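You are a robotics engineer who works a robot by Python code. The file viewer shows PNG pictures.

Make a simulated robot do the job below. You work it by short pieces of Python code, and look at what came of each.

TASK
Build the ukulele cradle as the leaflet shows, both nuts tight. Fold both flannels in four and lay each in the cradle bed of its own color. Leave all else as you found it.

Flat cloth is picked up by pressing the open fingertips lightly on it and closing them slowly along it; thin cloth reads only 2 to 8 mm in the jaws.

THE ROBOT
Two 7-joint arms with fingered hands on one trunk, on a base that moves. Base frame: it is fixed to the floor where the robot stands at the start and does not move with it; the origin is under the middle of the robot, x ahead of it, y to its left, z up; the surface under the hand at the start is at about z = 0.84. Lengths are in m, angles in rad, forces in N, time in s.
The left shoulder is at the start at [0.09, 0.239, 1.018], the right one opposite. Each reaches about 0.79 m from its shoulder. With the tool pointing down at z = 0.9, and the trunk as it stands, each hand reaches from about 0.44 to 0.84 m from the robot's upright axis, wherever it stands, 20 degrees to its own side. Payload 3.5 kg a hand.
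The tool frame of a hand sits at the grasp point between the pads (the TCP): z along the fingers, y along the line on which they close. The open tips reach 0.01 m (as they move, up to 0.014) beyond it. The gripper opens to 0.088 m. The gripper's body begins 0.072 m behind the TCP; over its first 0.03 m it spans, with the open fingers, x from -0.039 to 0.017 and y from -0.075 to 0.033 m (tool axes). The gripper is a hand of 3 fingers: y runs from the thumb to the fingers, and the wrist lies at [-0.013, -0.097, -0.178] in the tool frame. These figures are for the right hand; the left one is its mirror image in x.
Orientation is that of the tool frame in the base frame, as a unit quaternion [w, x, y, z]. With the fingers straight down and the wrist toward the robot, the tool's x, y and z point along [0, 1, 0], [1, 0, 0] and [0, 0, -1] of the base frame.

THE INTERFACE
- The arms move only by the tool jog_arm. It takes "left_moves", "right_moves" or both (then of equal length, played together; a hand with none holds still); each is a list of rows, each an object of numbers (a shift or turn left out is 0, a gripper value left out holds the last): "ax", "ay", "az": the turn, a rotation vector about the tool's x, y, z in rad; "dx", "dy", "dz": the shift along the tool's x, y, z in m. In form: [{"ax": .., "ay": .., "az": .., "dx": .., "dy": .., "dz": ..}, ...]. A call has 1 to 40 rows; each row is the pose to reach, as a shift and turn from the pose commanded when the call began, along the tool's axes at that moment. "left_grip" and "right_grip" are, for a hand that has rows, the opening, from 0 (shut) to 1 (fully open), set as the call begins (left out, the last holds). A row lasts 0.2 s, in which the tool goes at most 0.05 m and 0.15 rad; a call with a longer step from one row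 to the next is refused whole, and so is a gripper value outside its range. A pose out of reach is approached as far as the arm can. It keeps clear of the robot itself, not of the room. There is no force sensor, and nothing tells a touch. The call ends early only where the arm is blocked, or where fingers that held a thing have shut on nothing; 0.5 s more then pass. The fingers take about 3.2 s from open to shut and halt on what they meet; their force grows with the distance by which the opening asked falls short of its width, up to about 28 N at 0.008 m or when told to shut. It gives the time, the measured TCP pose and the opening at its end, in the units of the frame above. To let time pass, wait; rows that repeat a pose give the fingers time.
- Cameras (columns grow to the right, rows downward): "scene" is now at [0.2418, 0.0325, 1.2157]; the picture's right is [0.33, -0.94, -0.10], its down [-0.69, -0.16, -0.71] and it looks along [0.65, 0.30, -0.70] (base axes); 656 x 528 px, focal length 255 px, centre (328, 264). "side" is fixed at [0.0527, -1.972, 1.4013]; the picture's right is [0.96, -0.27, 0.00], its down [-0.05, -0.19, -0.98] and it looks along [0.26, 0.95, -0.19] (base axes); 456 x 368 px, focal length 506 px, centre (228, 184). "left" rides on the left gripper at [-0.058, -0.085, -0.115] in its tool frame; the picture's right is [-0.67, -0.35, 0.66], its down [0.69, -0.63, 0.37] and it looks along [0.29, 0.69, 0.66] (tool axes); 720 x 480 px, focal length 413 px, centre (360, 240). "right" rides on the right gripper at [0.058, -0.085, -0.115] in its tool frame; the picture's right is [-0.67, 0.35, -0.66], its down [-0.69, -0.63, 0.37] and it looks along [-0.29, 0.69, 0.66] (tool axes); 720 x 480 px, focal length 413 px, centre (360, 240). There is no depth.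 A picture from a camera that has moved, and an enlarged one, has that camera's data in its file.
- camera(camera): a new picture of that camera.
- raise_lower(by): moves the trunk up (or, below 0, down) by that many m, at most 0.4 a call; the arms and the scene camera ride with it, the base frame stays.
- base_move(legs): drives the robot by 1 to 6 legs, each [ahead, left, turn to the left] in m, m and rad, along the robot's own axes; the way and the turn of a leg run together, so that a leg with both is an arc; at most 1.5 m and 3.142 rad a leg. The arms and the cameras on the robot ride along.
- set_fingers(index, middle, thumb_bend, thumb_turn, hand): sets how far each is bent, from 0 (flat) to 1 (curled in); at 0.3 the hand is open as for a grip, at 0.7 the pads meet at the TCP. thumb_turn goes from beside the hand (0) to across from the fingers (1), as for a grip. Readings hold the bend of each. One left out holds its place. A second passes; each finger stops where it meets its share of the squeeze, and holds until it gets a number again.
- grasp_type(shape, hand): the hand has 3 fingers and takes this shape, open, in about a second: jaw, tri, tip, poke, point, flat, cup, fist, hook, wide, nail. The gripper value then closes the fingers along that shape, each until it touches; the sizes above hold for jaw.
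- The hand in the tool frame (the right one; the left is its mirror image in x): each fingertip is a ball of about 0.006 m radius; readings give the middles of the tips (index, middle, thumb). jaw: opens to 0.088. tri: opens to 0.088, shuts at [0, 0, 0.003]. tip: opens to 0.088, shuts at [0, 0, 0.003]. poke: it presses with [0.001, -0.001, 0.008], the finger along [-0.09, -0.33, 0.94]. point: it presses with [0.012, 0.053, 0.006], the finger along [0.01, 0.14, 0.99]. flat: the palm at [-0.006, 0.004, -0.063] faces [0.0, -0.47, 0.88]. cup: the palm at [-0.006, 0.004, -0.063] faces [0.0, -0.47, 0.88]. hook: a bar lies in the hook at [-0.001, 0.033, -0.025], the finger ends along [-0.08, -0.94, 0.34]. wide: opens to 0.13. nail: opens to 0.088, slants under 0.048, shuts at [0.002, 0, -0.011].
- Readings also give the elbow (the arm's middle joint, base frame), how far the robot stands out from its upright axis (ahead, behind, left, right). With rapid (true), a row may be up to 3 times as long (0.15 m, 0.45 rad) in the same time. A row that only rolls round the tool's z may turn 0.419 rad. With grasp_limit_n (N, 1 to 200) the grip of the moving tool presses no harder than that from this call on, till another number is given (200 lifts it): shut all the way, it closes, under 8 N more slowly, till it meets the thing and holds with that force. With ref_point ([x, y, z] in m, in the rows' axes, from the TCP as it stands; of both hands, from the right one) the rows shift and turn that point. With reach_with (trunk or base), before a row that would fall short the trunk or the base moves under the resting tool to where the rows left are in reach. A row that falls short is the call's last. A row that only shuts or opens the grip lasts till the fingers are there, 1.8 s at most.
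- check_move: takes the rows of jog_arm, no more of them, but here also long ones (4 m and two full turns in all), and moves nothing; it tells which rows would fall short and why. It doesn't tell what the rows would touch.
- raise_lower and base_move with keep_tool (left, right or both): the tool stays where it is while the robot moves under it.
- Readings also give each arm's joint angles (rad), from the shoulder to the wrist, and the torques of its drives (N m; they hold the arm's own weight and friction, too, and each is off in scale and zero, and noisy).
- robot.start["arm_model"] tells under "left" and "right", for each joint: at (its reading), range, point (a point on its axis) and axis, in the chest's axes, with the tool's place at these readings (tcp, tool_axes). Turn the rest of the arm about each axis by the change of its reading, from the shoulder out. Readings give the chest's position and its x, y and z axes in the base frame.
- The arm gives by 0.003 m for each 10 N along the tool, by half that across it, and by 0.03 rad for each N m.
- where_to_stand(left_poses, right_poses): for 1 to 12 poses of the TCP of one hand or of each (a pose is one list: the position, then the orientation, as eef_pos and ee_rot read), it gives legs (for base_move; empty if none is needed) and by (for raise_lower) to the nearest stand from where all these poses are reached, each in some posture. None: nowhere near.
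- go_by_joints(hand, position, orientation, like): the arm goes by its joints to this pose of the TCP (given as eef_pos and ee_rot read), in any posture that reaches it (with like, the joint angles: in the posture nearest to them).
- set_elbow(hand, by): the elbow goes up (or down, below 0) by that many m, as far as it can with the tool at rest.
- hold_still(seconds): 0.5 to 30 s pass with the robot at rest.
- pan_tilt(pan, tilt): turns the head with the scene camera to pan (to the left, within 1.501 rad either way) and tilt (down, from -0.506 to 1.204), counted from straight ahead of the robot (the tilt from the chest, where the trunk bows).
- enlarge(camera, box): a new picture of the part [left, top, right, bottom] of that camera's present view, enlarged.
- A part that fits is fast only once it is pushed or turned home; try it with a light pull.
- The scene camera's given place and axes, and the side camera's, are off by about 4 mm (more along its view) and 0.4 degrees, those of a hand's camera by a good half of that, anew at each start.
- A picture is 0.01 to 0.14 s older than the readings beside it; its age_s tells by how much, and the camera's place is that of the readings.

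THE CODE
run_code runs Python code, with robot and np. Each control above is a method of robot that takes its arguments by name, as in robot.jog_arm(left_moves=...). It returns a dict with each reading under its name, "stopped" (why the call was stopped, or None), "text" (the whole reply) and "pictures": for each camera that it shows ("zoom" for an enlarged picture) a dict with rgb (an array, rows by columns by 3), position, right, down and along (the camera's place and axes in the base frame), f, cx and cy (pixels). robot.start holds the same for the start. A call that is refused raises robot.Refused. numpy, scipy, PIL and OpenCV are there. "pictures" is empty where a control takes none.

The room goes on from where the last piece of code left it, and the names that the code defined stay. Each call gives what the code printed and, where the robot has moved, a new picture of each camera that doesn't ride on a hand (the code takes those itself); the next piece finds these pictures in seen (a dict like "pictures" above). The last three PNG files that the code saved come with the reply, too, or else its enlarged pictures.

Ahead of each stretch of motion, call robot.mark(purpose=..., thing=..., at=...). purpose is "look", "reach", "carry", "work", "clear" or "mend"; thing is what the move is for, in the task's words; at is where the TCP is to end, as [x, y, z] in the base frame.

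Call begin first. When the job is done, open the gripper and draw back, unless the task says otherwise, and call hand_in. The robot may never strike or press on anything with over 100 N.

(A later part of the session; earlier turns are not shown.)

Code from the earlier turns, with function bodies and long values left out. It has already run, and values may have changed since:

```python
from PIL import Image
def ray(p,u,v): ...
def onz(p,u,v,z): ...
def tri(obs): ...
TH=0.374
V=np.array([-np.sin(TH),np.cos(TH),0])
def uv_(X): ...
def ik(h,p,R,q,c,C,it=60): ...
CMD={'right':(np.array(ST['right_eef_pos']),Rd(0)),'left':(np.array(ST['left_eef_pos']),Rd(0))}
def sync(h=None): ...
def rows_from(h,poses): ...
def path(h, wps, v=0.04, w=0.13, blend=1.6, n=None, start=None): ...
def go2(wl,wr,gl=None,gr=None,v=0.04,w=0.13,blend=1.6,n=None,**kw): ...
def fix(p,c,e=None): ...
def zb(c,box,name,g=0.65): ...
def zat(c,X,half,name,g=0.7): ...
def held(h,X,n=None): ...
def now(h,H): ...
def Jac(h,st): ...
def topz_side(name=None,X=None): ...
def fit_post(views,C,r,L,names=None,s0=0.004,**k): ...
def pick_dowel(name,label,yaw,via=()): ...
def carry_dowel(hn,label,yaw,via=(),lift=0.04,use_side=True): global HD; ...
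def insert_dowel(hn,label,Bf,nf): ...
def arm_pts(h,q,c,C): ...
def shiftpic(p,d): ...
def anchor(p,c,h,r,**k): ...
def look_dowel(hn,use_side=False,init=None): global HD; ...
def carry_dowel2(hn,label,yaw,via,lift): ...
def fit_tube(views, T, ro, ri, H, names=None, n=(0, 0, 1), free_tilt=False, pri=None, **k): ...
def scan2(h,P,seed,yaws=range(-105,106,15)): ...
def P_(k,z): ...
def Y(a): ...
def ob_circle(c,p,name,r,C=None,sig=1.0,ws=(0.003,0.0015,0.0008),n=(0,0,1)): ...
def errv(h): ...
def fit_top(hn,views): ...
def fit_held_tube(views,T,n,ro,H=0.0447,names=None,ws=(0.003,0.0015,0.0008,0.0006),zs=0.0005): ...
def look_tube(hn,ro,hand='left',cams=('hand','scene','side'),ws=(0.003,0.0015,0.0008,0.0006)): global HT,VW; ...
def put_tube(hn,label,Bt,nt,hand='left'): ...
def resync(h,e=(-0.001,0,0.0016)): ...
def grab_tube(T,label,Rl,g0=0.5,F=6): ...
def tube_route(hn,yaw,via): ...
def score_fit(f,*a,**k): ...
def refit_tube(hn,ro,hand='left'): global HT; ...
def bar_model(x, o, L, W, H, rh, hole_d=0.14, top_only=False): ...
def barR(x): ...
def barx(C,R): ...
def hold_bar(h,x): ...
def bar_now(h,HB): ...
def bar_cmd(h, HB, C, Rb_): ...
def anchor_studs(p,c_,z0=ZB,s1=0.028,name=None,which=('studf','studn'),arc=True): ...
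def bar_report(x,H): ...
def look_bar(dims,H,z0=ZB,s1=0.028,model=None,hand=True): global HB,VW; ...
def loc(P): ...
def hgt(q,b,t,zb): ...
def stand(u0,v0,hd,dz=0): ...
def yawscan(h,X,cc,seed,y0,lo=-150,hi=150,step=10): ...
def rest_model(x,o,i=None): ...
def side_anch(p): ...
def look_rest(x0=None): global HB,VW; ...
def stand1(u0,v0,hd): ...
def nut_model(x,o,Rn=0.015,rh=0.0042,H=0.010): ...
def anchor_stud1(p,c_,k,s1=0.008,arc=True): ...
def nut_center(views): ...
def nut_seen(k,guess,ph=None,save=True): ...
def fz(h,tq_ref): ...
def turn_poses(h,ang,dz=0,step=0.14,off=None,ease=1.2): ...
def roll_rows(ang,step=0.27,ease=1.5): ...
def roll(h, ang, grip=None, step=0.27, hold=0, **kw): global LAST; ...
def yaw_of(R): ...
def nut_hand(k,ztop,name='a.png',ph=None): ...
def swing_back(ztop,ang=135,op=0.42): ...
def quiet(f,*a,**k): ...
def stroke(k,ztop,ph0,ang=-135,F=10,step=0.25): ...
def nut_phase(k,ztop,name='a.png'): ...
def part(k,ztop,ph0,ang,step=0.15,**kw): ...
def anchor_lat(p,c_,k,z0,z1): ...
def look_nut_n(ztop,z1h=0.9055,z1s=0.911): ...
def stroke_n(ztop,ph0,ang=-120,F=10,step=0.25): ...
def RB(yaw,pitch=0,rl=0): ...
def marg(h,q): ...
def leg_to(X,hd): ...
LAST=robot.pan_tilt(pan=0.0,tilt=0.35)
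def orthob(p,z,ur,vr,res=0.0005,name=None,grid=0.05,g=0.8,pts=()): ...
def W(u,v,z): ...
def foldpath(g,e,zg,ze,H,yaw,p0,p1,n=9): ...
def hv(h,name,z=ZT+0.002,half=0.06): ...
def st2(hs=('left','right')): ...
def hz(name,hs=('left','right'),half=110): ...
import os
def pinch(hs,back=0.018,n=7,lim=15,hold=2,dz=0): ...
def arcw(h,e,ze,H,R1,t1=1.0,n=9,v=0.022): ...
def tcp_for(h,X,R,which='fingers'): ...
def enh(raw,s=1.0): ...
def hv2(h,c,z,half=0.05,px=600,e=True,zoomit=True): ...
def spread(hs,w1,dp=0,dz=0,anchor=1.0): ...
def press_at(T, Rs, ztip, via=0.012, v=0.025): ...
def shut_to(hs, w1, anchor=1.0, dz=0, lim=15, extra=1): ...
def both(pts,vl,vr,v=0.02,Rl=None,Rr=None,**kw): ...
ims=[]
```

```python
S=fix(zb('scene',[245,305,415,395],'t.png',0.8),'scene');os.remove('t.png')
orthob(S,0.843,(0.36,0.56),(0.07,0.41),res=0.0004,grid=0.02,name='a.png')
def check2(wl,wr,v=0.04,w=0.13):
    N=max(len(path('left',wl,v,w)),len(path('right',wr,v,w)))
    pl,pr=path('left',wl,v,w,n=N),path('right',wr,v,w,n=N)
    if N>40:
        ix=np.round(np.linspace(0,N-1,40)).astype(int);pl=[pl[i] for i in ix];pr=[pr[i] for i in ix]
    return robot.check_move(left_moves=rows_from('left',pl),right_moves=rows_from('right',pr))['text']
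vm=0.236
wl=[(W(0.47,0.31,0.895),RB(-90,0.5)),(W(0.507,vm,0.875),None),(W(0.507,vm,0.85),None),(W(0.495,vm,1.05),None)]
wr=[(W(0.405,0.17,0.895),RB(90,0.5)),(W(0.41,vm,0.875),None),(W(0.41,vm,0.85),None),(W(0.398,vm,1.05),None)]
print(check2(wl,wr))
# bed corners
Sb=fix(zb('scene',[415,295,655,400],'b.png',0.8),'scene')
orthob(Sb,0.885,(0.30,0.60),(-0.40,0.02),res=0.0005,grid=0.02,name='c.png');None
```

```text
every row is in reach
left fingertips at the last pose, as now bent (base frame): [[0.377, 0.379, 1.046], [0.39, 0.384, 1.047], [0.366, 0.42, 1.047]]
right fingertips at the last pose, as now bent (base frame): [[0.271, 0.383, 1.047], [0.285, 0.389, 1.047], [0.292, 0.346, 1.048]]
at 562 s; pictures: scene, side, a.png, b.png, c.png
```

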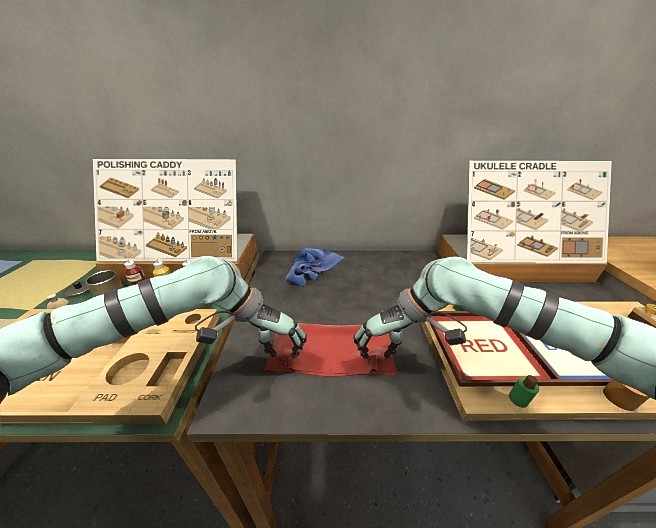

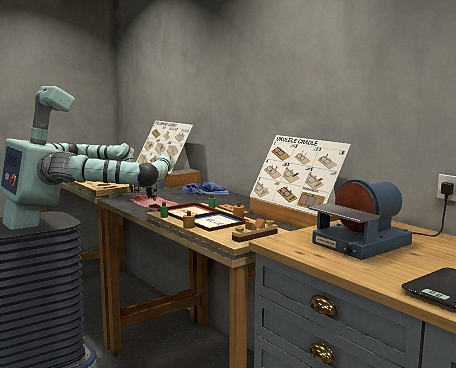

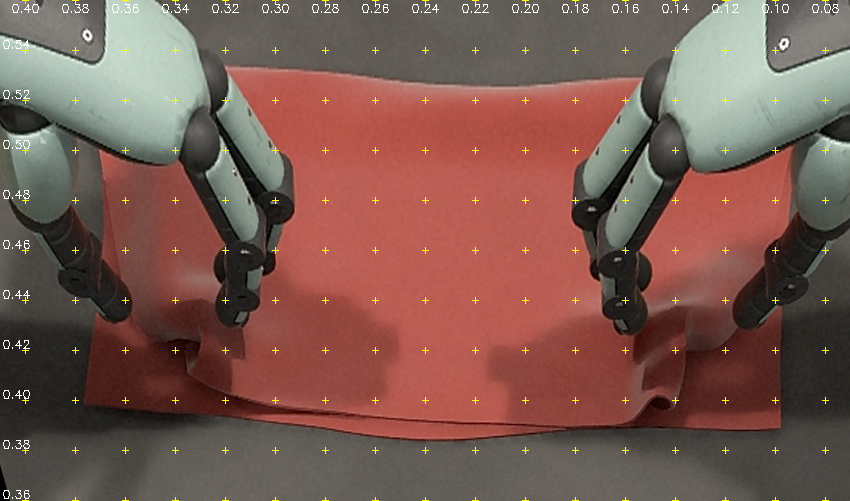

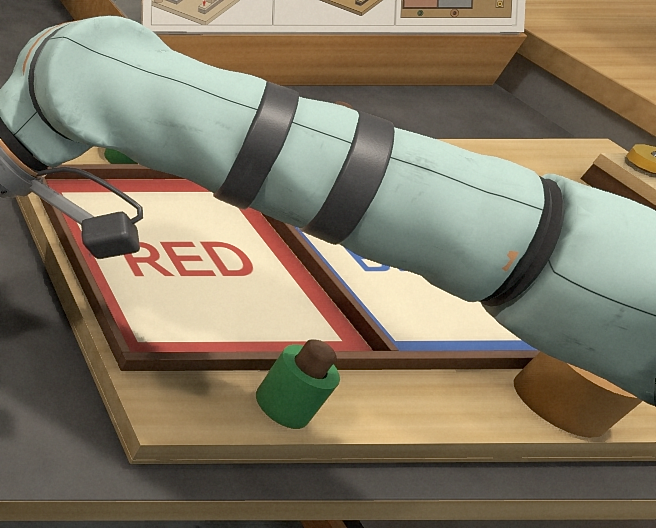

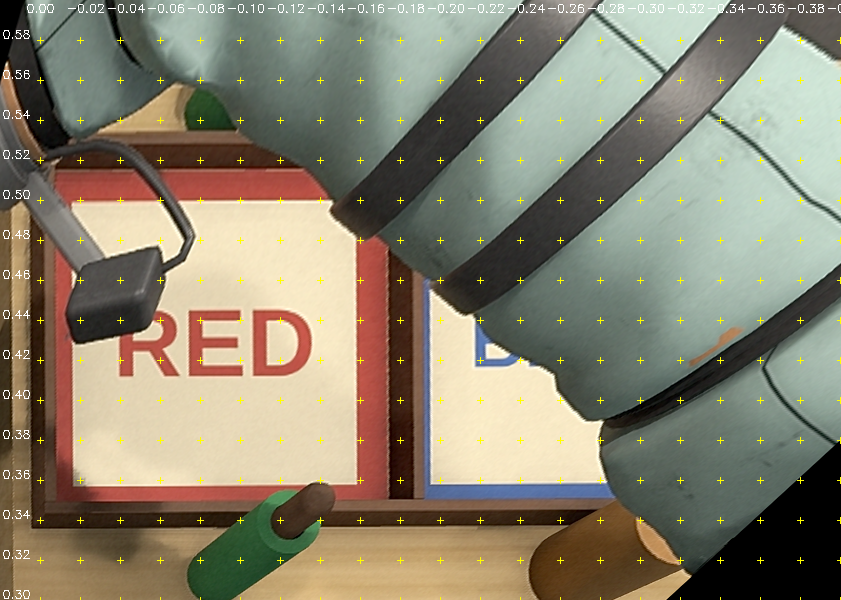

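```python
robot.mark(purpose='reach',thing='red flannel',at=W(0.41,0.237,0.85).tolist())
wl=[(W(0.475,0.315,0.895),RB(-90,1.0)),(W(0.502,0.232,0.872),None),(W(0.502,0.232,0.862),None,0.01)]
wr=[(W(0.405,0.165,0.895),RB(90,1.0)),(W(0.41,0.237,0.872),None),(W(0.41,0.237,0.862),None,0.01)]
go2(wl,wr,gl=0.59,gr=0.59,v=0.025,quiet=True)
go2([(W(0.502,0.232,0.8498),None,0.006)],[(W(0.41,0.237,0.8498),None,0.006)],quiet=True);st2()
robot.mark(purpose='work',thing='red flannel',at=W(0.41,0.237,1.04).tolist())
shut_to(['left','right'],0.024,anchor=0);st2()
hz('b.png',half=220)
zb('scene',[245,300,415,400],'a.png',0.8);zat('side',W(0.45,0.23,0.87),34,'c.png');None
```

```text
left [0.5013 0.2323 0.8515] err [-0.7  0.   1.7] w 0.0518 tq [14.32, 3.69, 3.27, 0.16, 0.13, -0.02, -0.03] tips [[0.4967, 0.2009, 0.8482], [0.5098, 0.2005, 0.8488], [0.502, 0.2643, 0.8482]]
right [0.4097 0.2379 0.8518] err [-0.6  0.7  2. ] w 0.0506 tq [11.26, 3.02, 3.64, 0.86, 0.02, -0.09, 0.02] tips [[0.4048, 0.2698, 0.8496], [0.4192, 0.2703, 0.8494], [0.41, 0.2048, 0.8485]]
left [0.5011 0.232  0.8512] err [-0.8 -0.4  1.4] w 0.0132 tq [14.62, 4.05, 3.33, 0.25, 0.08, -0.02, -0.05] tips [[0.4961, 0.2216, 0.8485], [0.5103, 0.2199, 0.8488], [0.5008, 0.2446, 0.849]]
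right [0.4098 0.2377 0.8515] err [-0.5  0.6  1.7] w 0.0154 tq [10.95, 2.83, 4.05, 0.85, 0.1, -0.09, -0.04] tips [[0.4049, 0.2487, 0.8486], [0.419, 0.2515, 0.8487], [0.4097, 0.2257, 0.8491]]
at 568 s; pictures: scene, side, b.png, a.png, c.png
```

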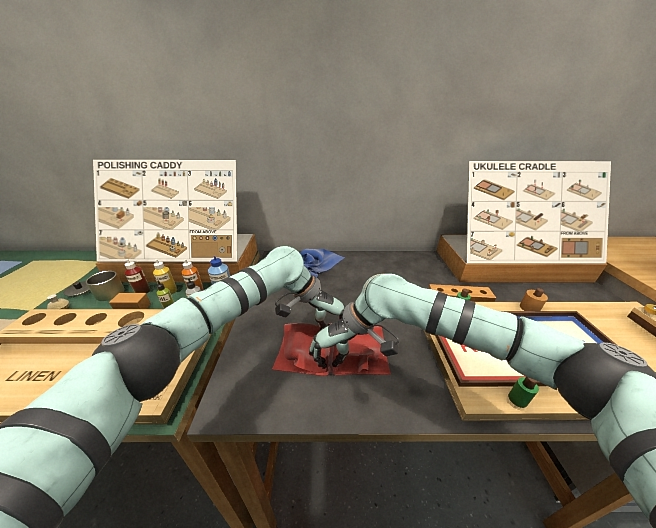

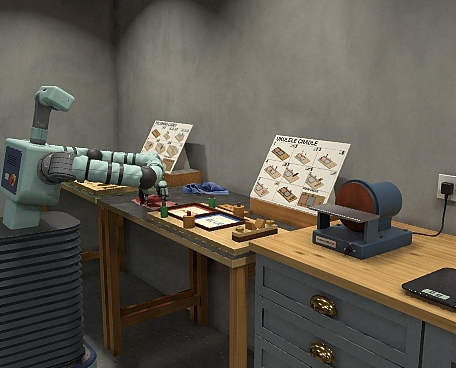

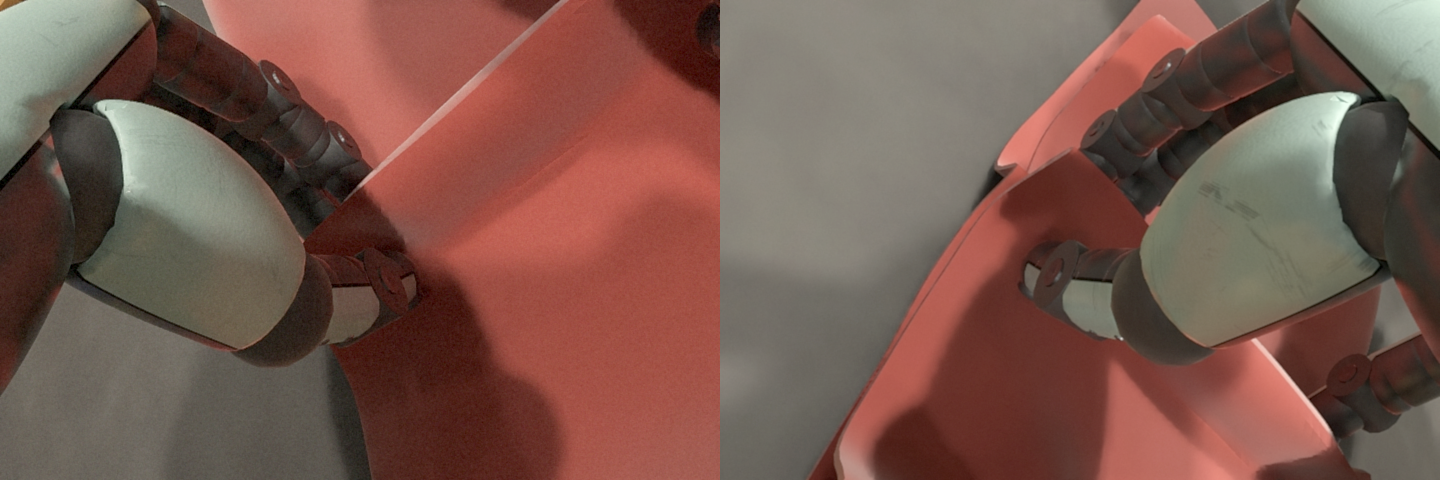

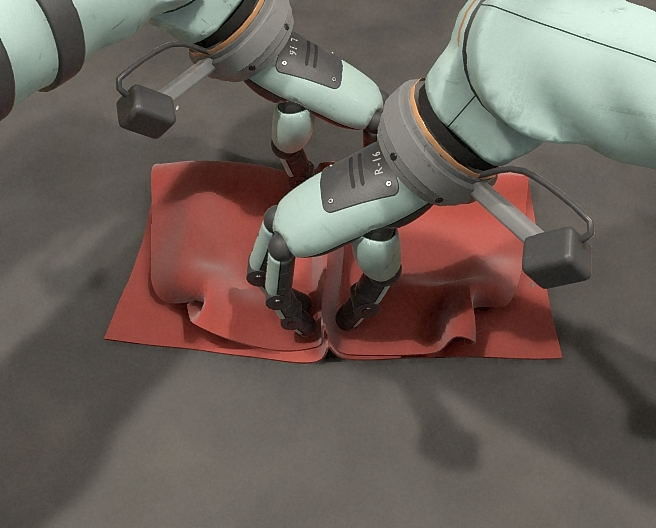

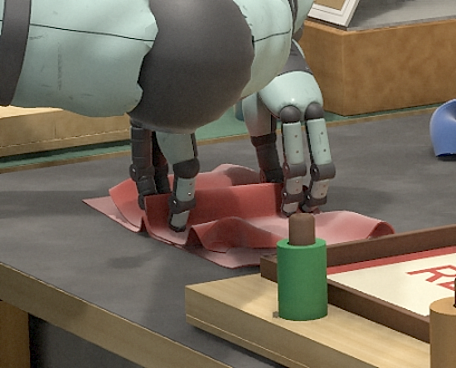

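```python
shut_to(['left','right'],0.0,anchor=0,dz=0.001,lim=9,extra=2);st2()
pl0,pr0=CMD['left'][0],CMD['right'][0]
go2([(pl0+[0,0,0.03],None,0.012),(W(0.490,0.2345,1.03),None,0.025)],[(pr0+[0,0,0.03],None,0.012),(W(0.398,0.2345,1.03),None,0.025)],quiet=True);st2()
hz('b.png',half=340)
zb('scene',[245,260,415,400],'a.png',0.6);zat('side',W(0.44,0.23,0.96),34,'c.png',0.6);None
```

```text
left [0.5015 0.2323 0.8514] err [-0.5  0.1  0.6] w 0.0074 tq [15.45, 3.86, 4.1, 0.42, 0.23, 0.26, -0.02] tips [[0.4962, 0.2262, 0.85], [0.5102, 0.2254, 0.8497], [0.5009, 0.2389, 0.8503]]
right [0.4103 0.2375 0.8514] err [0.1 0.6 0.6] w 0.0096 tq [11.74, 2.97, 4.78, 0.98, 0.21, 0.08, -0.04] tips [[0.4056, 0.2446, 0.8498], [0.4193, 0.2453, 0.8499], [0.4093, 0.2305, 0.8504]]
left [0.4893 0.2345 1.0301] err [-0.7 -0.2  0.1] w 0.007 tq [16.01, 4.77, 4.61, 0.17, 0.23, 0.42, 0.03] tips [[0.484, 0.2284, 1.0287], [0.498, 0.2276, 1.0284], [0.4883, 0.242, 1.0291]]
right [0.3983 0.2348 1.0305] err [0.2 0.4 0.5] w 0.0043 tq [11.92, 2.9, 5.26, -0.12, 0.23, 0.24, 0.01] tips [[0.393, 0.242, 1.0271], [0.4067, 0.2417, 1.0271], [0.3974, 0.2281, 1.0284]]
at 578 s; pictures: scene, side, b.png, a.png, c.png
```

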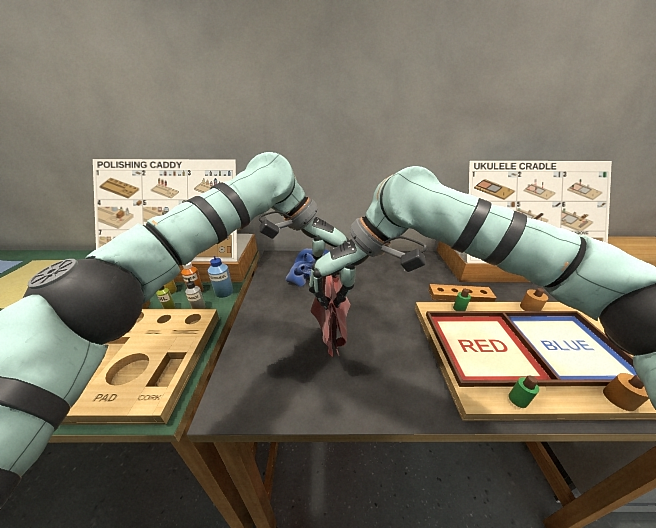

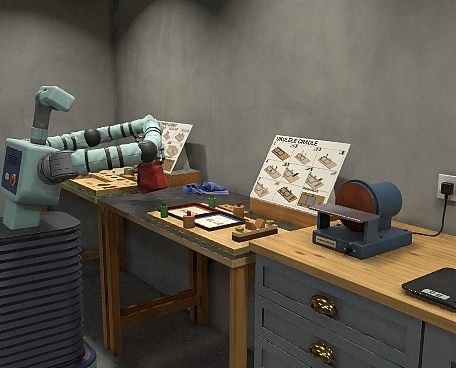

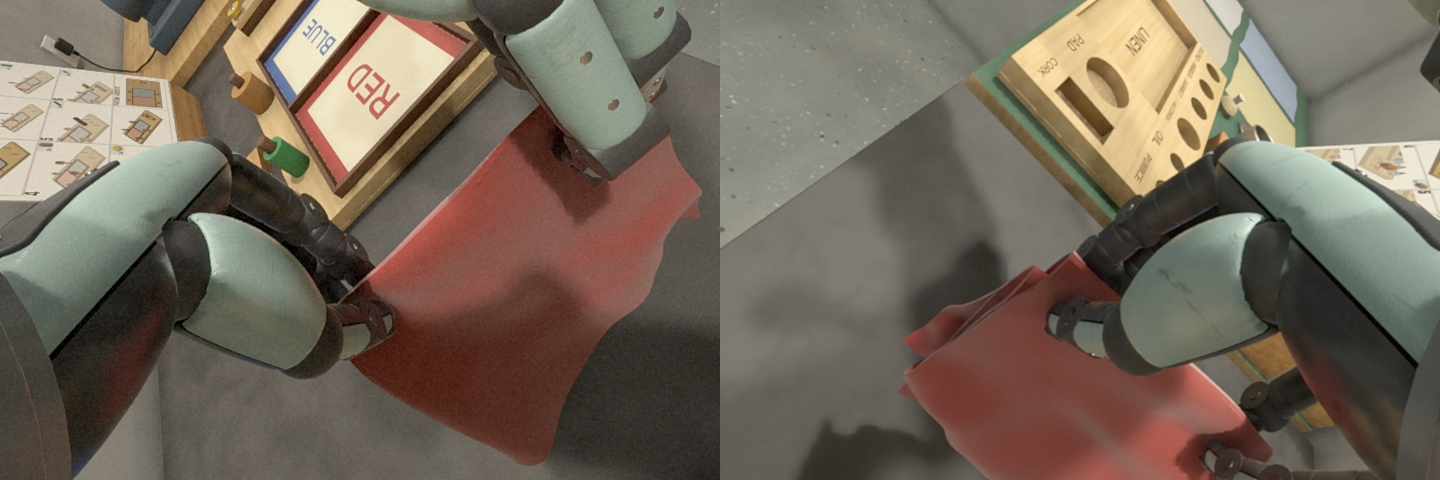

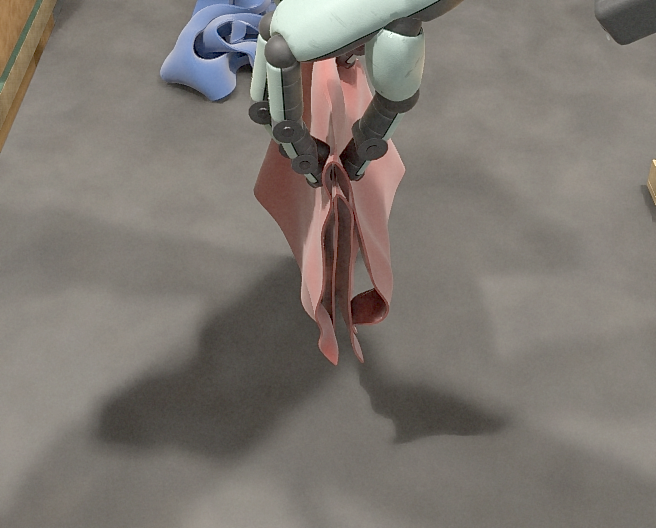

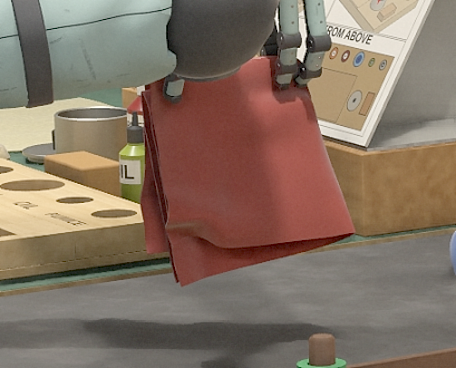

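```python
S=fix(zb('scene',[279,295,389,383],'a.png',0.55),'scene');D=fix(zat('side',W(0.42,0.23,0.935),19,'c.png',0.55),'side')
ims=[]
for h in ('left','right'):
    zat(h,W(0.40,0.235,0.925),75,'t.png',0.55);ims.append(np.array(Image.open('t.png')))
Image.fromarray(np.hstack(ims)).save('b.png');os.remove('t.png')
```

```text
at 585 s; pictures: a.png, c.png, b.png
```

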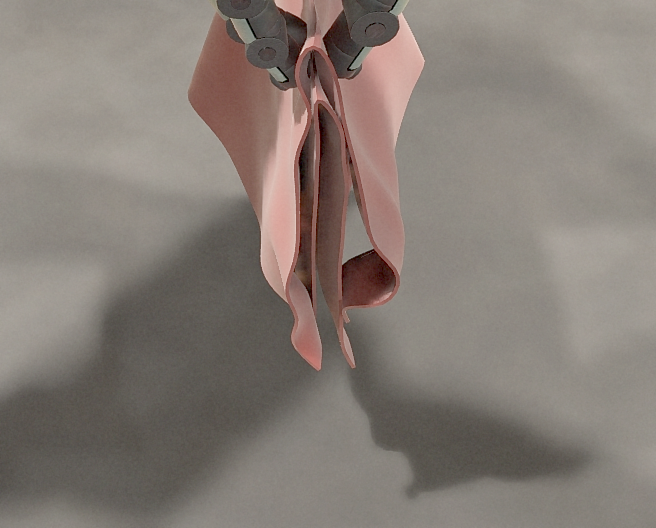

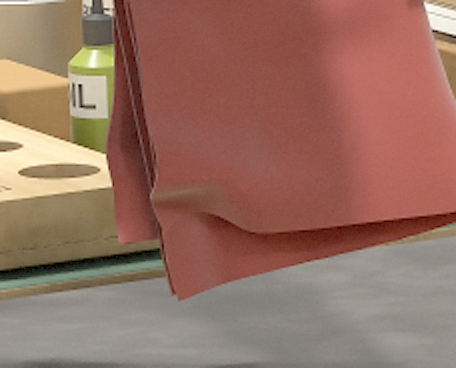

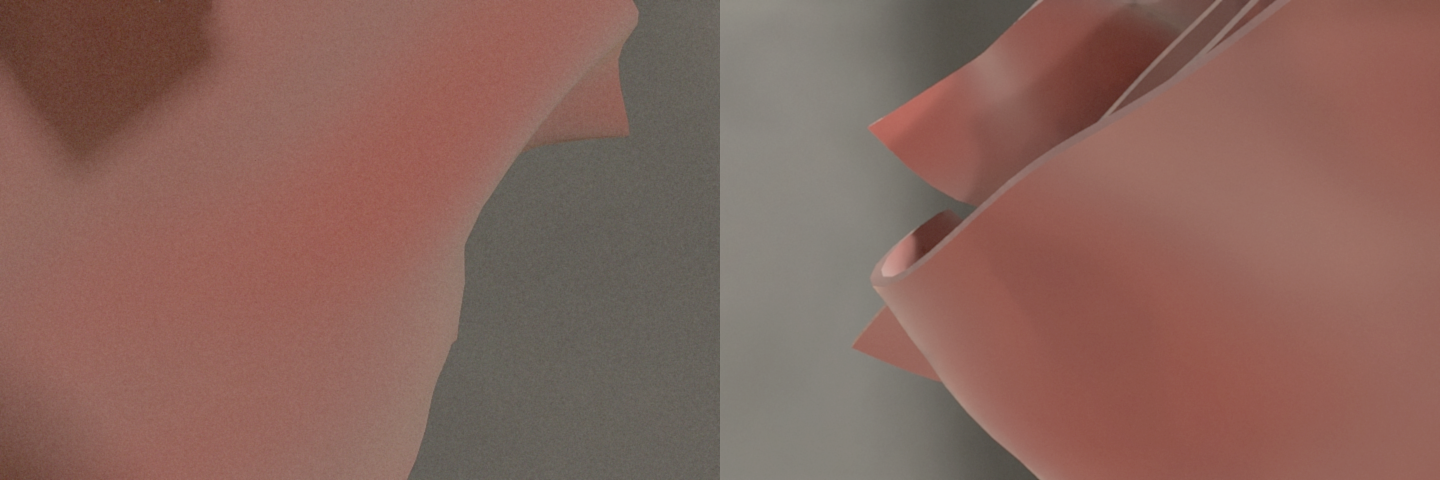

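```python
X,r=tri([(S,353,366),(D,178,299)]);print('low corner',uv_(X),r)
Sb=fix(zb('scene',[415,295,565,405],'a.png',0.8),'scene')
Db=fix(zat('side',W(0.444,-0.18,0.88),42,'b.png',0.8),'side')
print(LAST['left_grip_width'],LAST['right_grip_width'])
```

```text
low corner [0.395  0.2217 0.8938] [0.0001 0.0001]
0.007 0.0043
at 589 s; pictures: a.png, b.png
```

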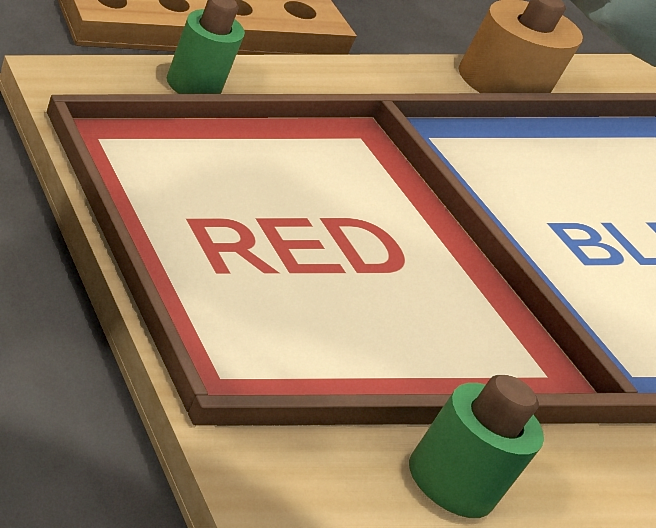

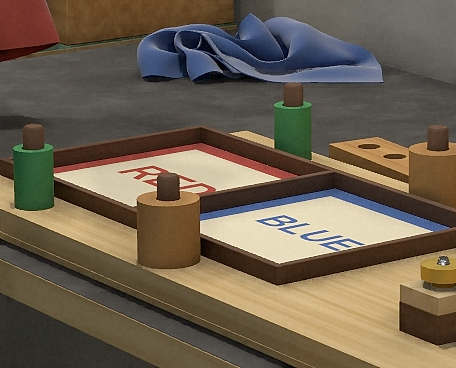

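```python
X,r=tri([(Sb,65,102),(Db,201,128)]);print('inner top far-left',uv_(X),r)
X,r=tri([(Sb,99,139),(Db,192,148)]);print('cream far-left',uv_(X),r)
for z,pts in ((0.868,[(99,139),(361,138),(221,379),(547,377),(73,118),(373,117)]),(0.882,[(65,102),(382,101),(207,394),(627,392)])):
    print(z,[uv_(onz(Sb,a,b_,z)).round(4)[:2].tolist() for a,b_ in pts])
for u0,v0 in ((-0.13,-0.02),(-0.10,-0.06),(-0.11,-0.05)):
    cc=stand1(u0,v0,TH)
    for h,u,y,pt in (('left',0.49,-90,-1),('right',0.398,90,1)):
        q=LAST[h+'_joint angles'];s=''
        for v,z,p_ in ((-0.02,1.04,0),(-0.09,0.95,8),(-0.17,0.89,15),(-0.19,0.95,15)):
            q,e=ik(h,W(u,v,z),RB(y,p_*pt),q,*cc,100);s+=' | q4 %.2f e%.3f m%.2f elb %s'%(q[3],e,marg(h,q),uv_(arm_pts(h,q,*cc)[3]).round(2))
        print(u0,v0,h,s)
```

```text
inner top far-left [ 0.5328 -0.0105  0.88  ] [0.0002 0.0002]
cream far-left [ 0.5143 -0.0255  0.869 ] [0.0006 0.0006]
0.868 [[0.5161, -0.0265], [0.5172, -0.174], [0.3682, -0.0271], [0.3693, -0.1741], [0.5327, -0.0177], [0.5339, -0.1903]]
0.882 [[0.5309, -0.0095], [0.5321, -0.1893], [0.3517, -0.0095], [0.3528, -0.1905]]
-0.13 -0.02 left  | q4 0.78 e0.000 m0.33 elb [0.27 0.22 1.15] | q4 0.44 e0.000 m0.41 elb [0.26 0.13 1.12] | q4 0.44 e0.046 m0.41 elb [0.24 0.09 1.09] | q4 0.44 e0.055 m0.18 elb [0.24 0.08 1.13]
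-0.13 -0.02 right  | q4 1.44 e0.000 m0.44 elb [ 0.25 -0.35  1.15] | q4 1.61 e0.000 m0.51 elb [ 0.22 -0.42  1.07] | q4 1.58 e0.000 m0.37 elb [ 0.17 -0.47  1.03] | q4 1.59 e0.000 m0.25 elb [ 0.17 -0.48  1.06]
-0.1 -0.06 left  | q4 1.12 e0.000 m0.33 elb [0.29 0.25 1.15] | q4 1.00 e0.000 m0.53 elb [0.3  0.18 1.11] | q4 0.42 e0.000 m0.38 elb [0.27 0.05 1.09] | q4 0.06 e0.011 m0.03 elb [ 0.24 -0.    1.13]
-0.1 -0.06 right  | q4 1.52 e0.000 m0.51 elb [ 0.29 -0.37  1.15] | q4 1.74 e0.000 m0.62 elb [ 0.26 -0.45  1.08] | q4 1.75 e0.000 m0.50 elb [ 0.2  -0.51  1.03] | q4 1.76 e0.000 m0.37 elb [ 0.2  -0.52  1.06]
-0.11 -0.05 left  | q4 1.03 e0.000 m0.33 elb [0.28 0.24 1.15] | q4 0.88 e0.000 m0.52 elb [0.29 0.17 1.11] | q4 0.36 e0.013 m0.33 elb [0.26 0.05 1.09] | q4 0.36 e0.025 m0.33 elb [0.25 0.04 1.12]
-0.11 -0.05 right  | q4 1.49 e0.000 m0.49 elb [ 0.27 -0.36  1.15] | q4 1.70 e0.000 m0.59 elb [ 0.24 -0.44  1.08] | q4 1.70 e0.000 m0.46 elb [ 0.19 -0.5   1.03] | q4 1.71 e0.000 m0.33 elb [ 0.19 -0.51  1.06]
at 589 s; pictures: none, as the robot has not moved
```

```python
robot.mark(purpose='carry',thing='red flannel',at=W(0.391,-0.153,0.888).tolist())
def base_uv(): x,y,h=LAST['robot x, y, heading'];return uv_([x,y,0])[:2],h
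(bu,bv),hd=base_uv();print(bu,bv,hd)
LAST=robot.base_move(legs=[leg_to(W(bu-0.006,bv-0.243,0),TH)]);sync();print(LAST['stopped'],base_uv());st2()
LAST=robot.base_move(legs=[leg_to(W(-0.09,-0.10,0),TH)],keep_tool='both');sync();print(LAST['stopped'],base_uv());st2()
print(LAST['left_joint angles'],LAST['right_joint angles'],yaw_of(CMD['left'][1])-np.degrees(TH),yaw_of(CMD['right'][1])-np.degrees(TH))
zat('scene',W(0.44,-0.04,0.93),100,'a.png');zat('side',W(0.44,-0.06,0.94),42,'c.png');None
```

```text
-0.12996211689224046 0.2469515097602921 0.372
None (array([-0.1396, -0.0072]), 0.371)
left [ 0.4838 -0.0168  1.0305] err [0. 0. 0.] w 0.007 tq [15.46, 5.28, 4.62, 0.18, 0.28, 0.32, 0.01] tips [[0.4785, -0.0229, 1.0291], [0.4925, -0.0238, 1.0288], [0.4828, -0.0093, 1.0295]]
right [ 0.3928 -0.0166  1.0302] err [0. 0. 0.] w 0.0041 tq [12.07, 3.03, 5.05, -0.17, 0.27, 0.19, 0.07] tips [[0.3875, -0.0095, 1.0268], [0.4012, -0.0098, 1.0268], [0.3919, -0.0234, 1.0281]]
None (array([-0.0907, -0.0993]), 0.381)
left [ 0.4829 -0.0169  1.0305] err [0. 0. 0.] w 0.007 tq [14.44, 4.32, 5.72, -0.72, 0.34, 0.27, 0.01] tips [[0.4776, -0.023, 1.0291], [0.4916, -0.0238, 1.0289], [0.4819, -0.0094, 1.0295]]
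right [ 0.3922 -0.0167  1.0303] err [0. 0. 0.] w 0.0041 tq [11.53, 3.05, 5.71, 0.03, 0.18, 0.22, 0.0] tips [[0.3869, -0.0096, 1.0269], [0.4006, -0.0098, 1.0269], [0.3913, -0.0235, 1.0282]]
[1.698, 0.901, -1.026, 1.339, 2.522, -1.595, -0.278] [1.843, 0.656, -1.126, 1.559, 2.255, -1.309, 0.091] -90.00070555028148 90.13211589254962
at 597 s; pictures: scene, side, a.png, c.png
```

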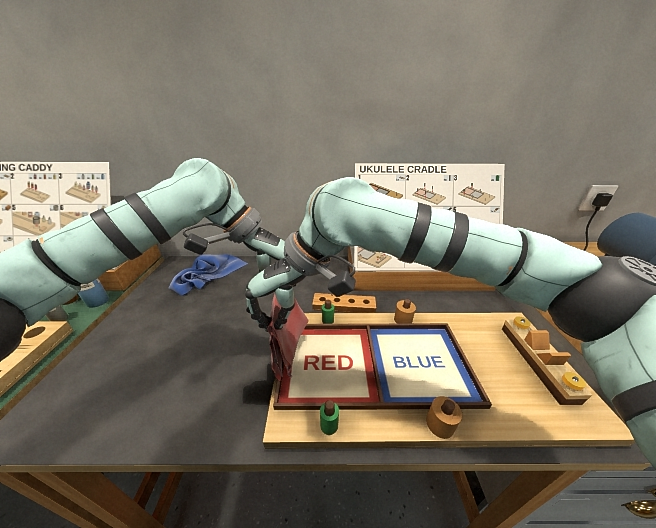

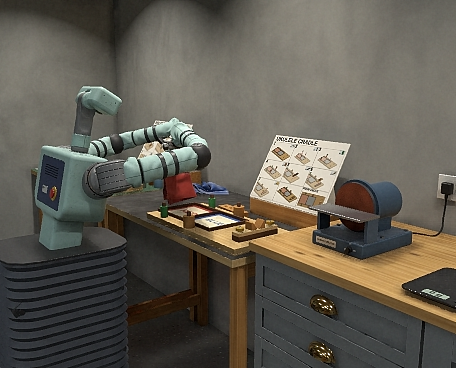

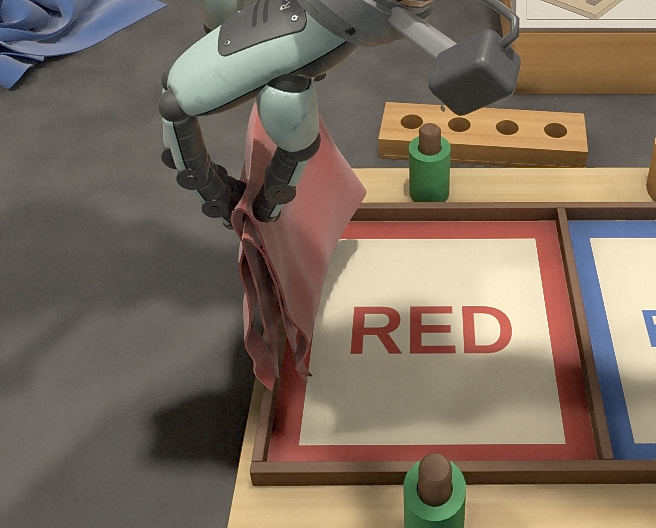

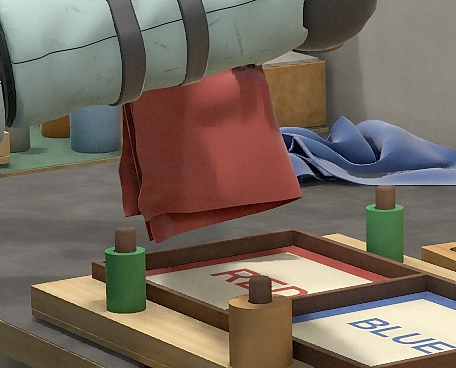

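```python
LAY=[(-0.022,1.005,0),(-0.06,0.974,2),(-0.125,0.915,10),(-0.152,0.892,15)]
wl=[(W(0.483,v,z),RB(-90,1-p),0.016) for v,z,p in LAY];wr=[(W(0.392,v,z),RB(90,1+p),0.016) for v,z,p in LAY]
t=check2(wl,wr);print(t)
if t.startswith('every row'):
    go2(wl,wr,quiet=True);st2()
    Sb=fix(zat('scene',W(0.44,-0.10,0.88),75,'a.png'),'scene');zat('side',W(0.44,-0.10,0.89),34,'c.png');hz('b.png',half=340)
```

```text
every row is in reach
left fingertips at the last pose, as now bent (base frame): [[0.503, 0.028, 0.889], [0.516, 0.032, 0.888], [0.502, 0.041, 0.893]]
right fingertips at the last pose, as now bent (base frame): [[0.413, 0.007, 0.891], [0.426, 0.012, 0.891], [0.422, -0.005, 0.888]]
left [ 0.4836 -0.1532  0.8921] err [ 1.  -0.9  0.1] w 0.007 tq [15.48, 4.75, 5.41, 0.05, 0.11, 0.22, 0.0] tips [[0.4782, -0.1587, 0.8892], [0.4922, -0.1595, 0.8887], [0.4826, -0.1457, 0.893]]
right [ 0.3918 -0.1524  0.8921] err [-0.  -0.4  0.1] w 0.0041 tq [10.35, 4.09, 5.0, 1.32, 0.37, 0.25, 0.06] tips [[0.3865, -0.1446, 0.8906], [0.4002, -0.1449, 0.8906], [0.3909, -0.1584, 0.8883]]
at 609 s; pictures: scene, side, a.png, c.png, b.png
```

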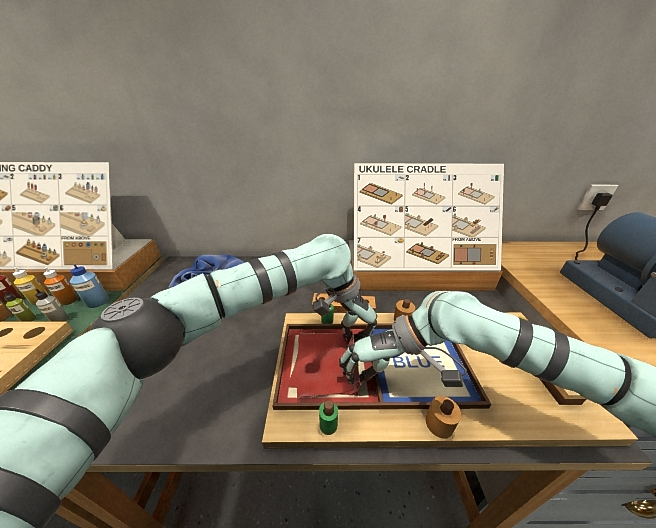

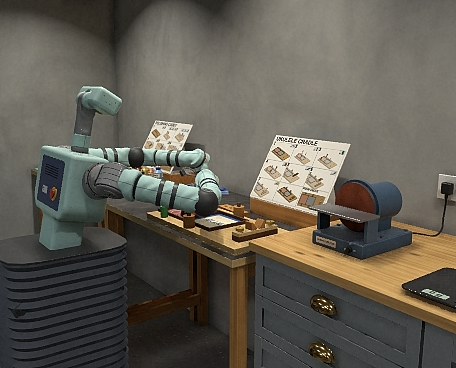

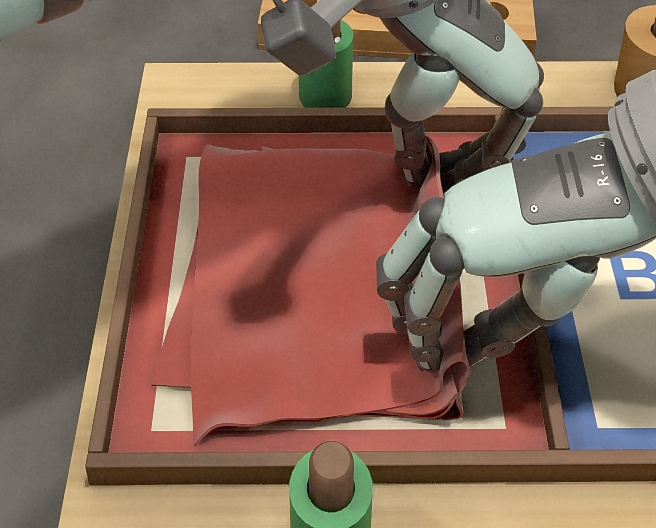

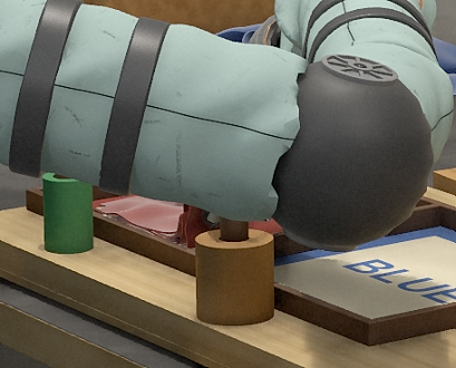

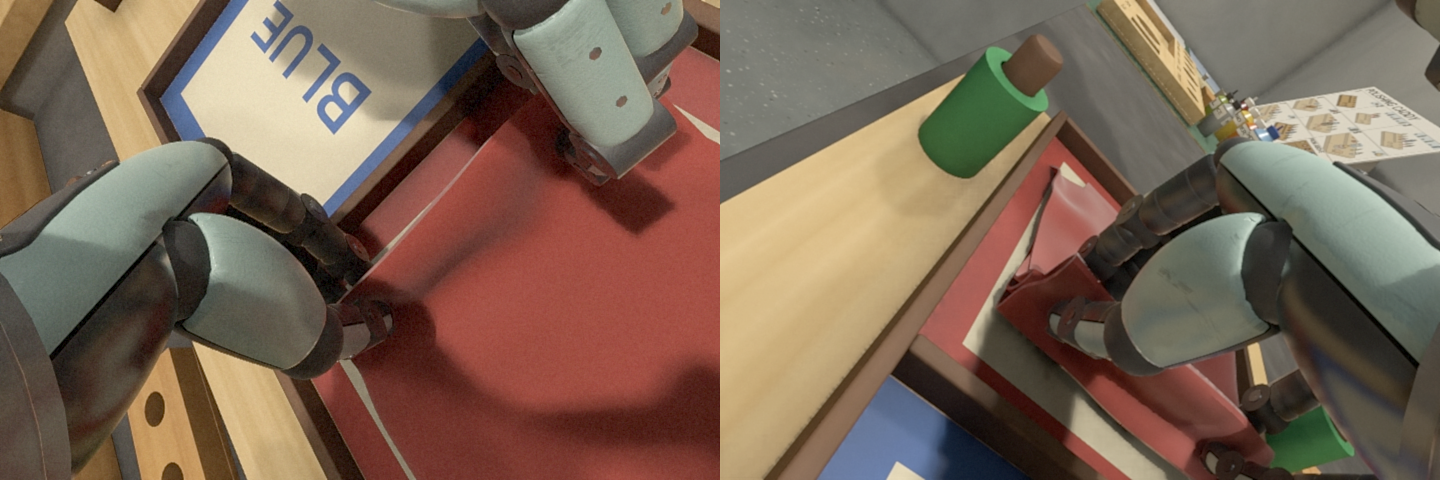

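```python
robot.mark(purpose='clear',thing='red flannel',at=W(0.392,-0.19,0.95).tolist())
REL=[(-0.165,0.895,6,0.004),(-0.188,0.897,2,0.008),(-0.19,0.94,0,0.025)]
wl=[(W(0.483,v,z),RB(-90,-p),s) for v,z,p,s in REL];wr=[(W(0.392,v,z),RB(90,p),s) for v,z,p,s in REL]
t=check2(wl,wr);print(t)
if t.startswith('every row'):
    go2(wl,wr,gl=0.26,gr=0.26,quiet=True);st2()
    Sb=fix(zat('scene',W(0.44,-0.10,0.88),75,'a.png'),'scene');zat('side',W(0.44,-0.10,0.89),34,'c.png');hz('b.png',half=340)
```

```text
every row is in reach
left fingertips at the last pose, as now bent (base frame): [[0.517, -0.008, 0.938], [0.531, -0.004, 0.938], [0.516, 0.005, 0.939]]
right fingertips at the last pose, as now bent (base frame): [[0.427, -0.029, 0.937], [0.44, -0.024, 0.937], [0.436, -0.041, 0.938]]
left [ 0.4839 -0.1912  0.94  ] err [ 1.3 -0.8  0. ] w 0.0216 tq [15.4, 4.99, 5.45, 0.43, 0.19, 0.36, 0.02] tips [[0.4792, -0.2077, 0.9367], [0.4922, -0.2085, 0.9365], [0.4841, -0.1734, 0.9373]]
right [ 0.392  -0.1904  0.9402] err [ 0.2 -0.3  0.2] w 0.0252 tq [10.62, 3.38, 5.1, 0.21, 0.23, 0.15, 0.04] tips [[0.3868, -0.1732, 0.9371], [0.4011, -0.1717, 0.9368], [0.3918, -0.2092, 0.9383]]
at 612 s; pictures: scene, side, a.png, c.png, b.png
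```

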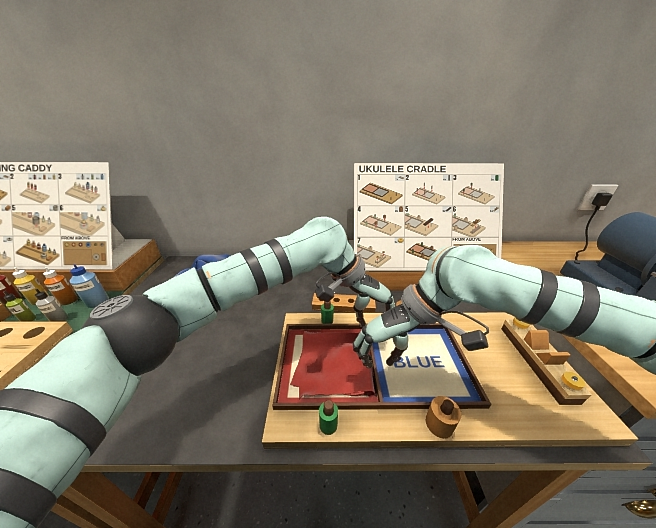

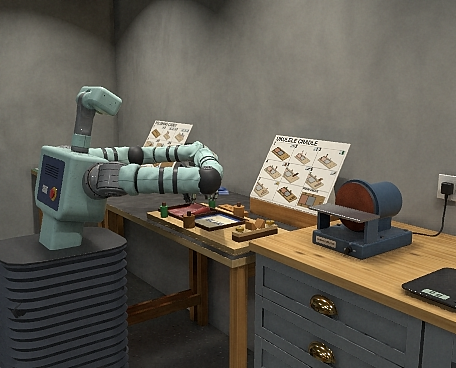

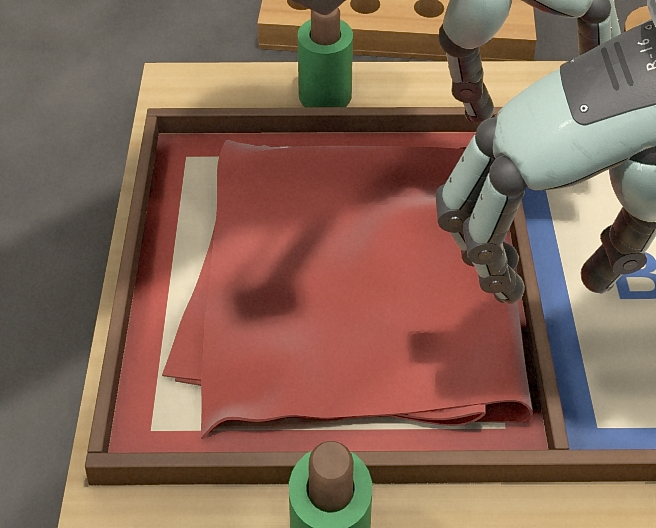

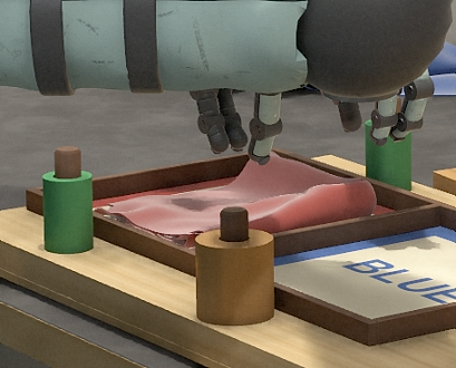

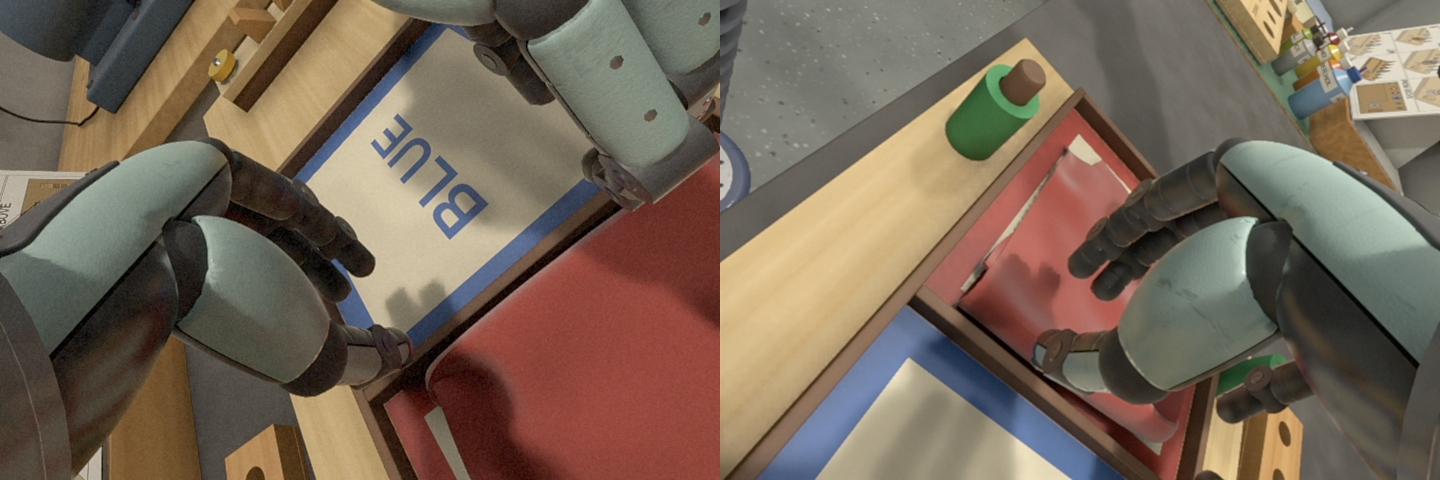

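```python
Sb=fix(zat('scene',W(0.44,-0.10,0.88),60,'a.png',0.6),'scene');Db=fix(zat('side',W(0.45,-0.10,0.885),24,'c.png',0.6),'side')
Rb=fix(zat('right',W(0.45,-0.07,0.88),130,'b.png',0.6),'right')
```

```text
at 612 s; pictures: a.png, c.png, b.png
```

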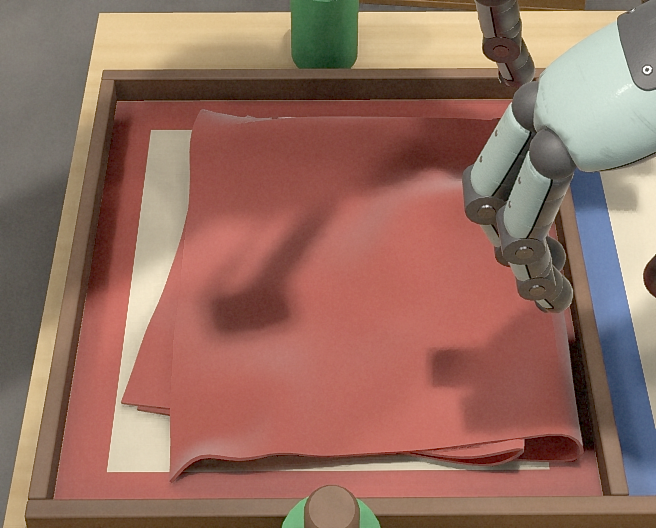

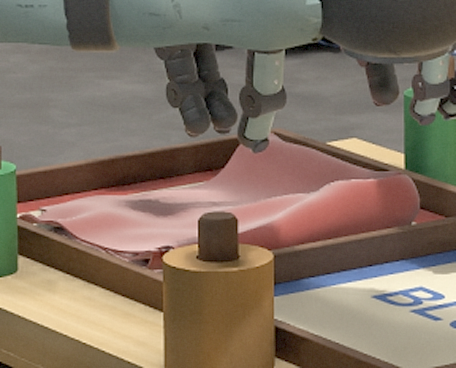

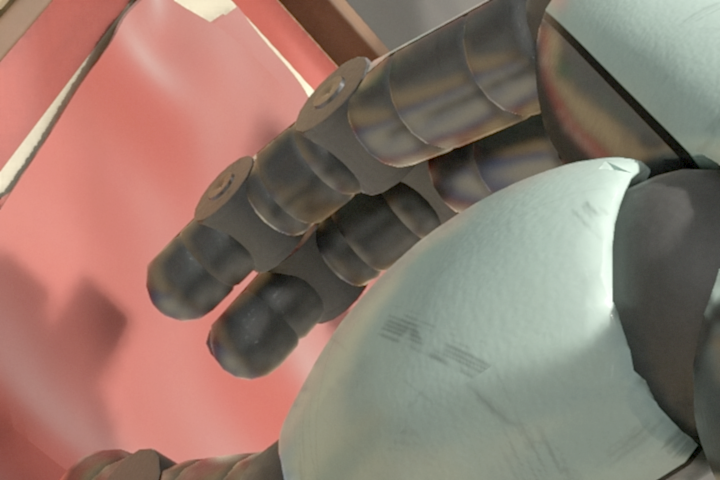

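```python
for n,a,b_ in (('far-left',(203,110),(252,137)),('top near corner',(170,481),(45,207))):
    X,r=tri([(Sb,*a),(Db,*b_)]);print(n,uv_(X),r)
for n,a,z in (('bottom corner',(122,403),0.871),('bottom corner 2',(138,410),0.87),('near right outer',(582,450),0.874),('inner apex',(523,447),0.874)):
    print(n,uv_(onz(Sb,*a,z)))
# height of far-right loop from the side camera, taking v=-0.18
o,d=ray(Db,405,174);t=(-0.172-o@V)/(d@V);print(uv_(o+t*d))
o,d=ray(Db,335,181);t=(-0.165-o@V)/(d@V);print(uv_(o+t*d))
```

```text
far-left [ 0.4981 -0.0495  0.8933] [0.0043 0.0043]
top near corner [ 0.3731 -0.052   0.8723] [0.0094 0.0094]
bottom corner [ 0.3911 -0.0298  0.871 ]
bottom corner 2 [ 0.3891 -0.0355  0.87  ]
near right outer [ 0.3724 -0.1854  0.874 ]
inner apex [ 0.3735 -0.1659  0.874 ]
[ 0.4946 -0.172   0.8977]
[ 0.4624 -0.165   0.898 ]
at 612 s; pictures: none, as the robot has not moved
```

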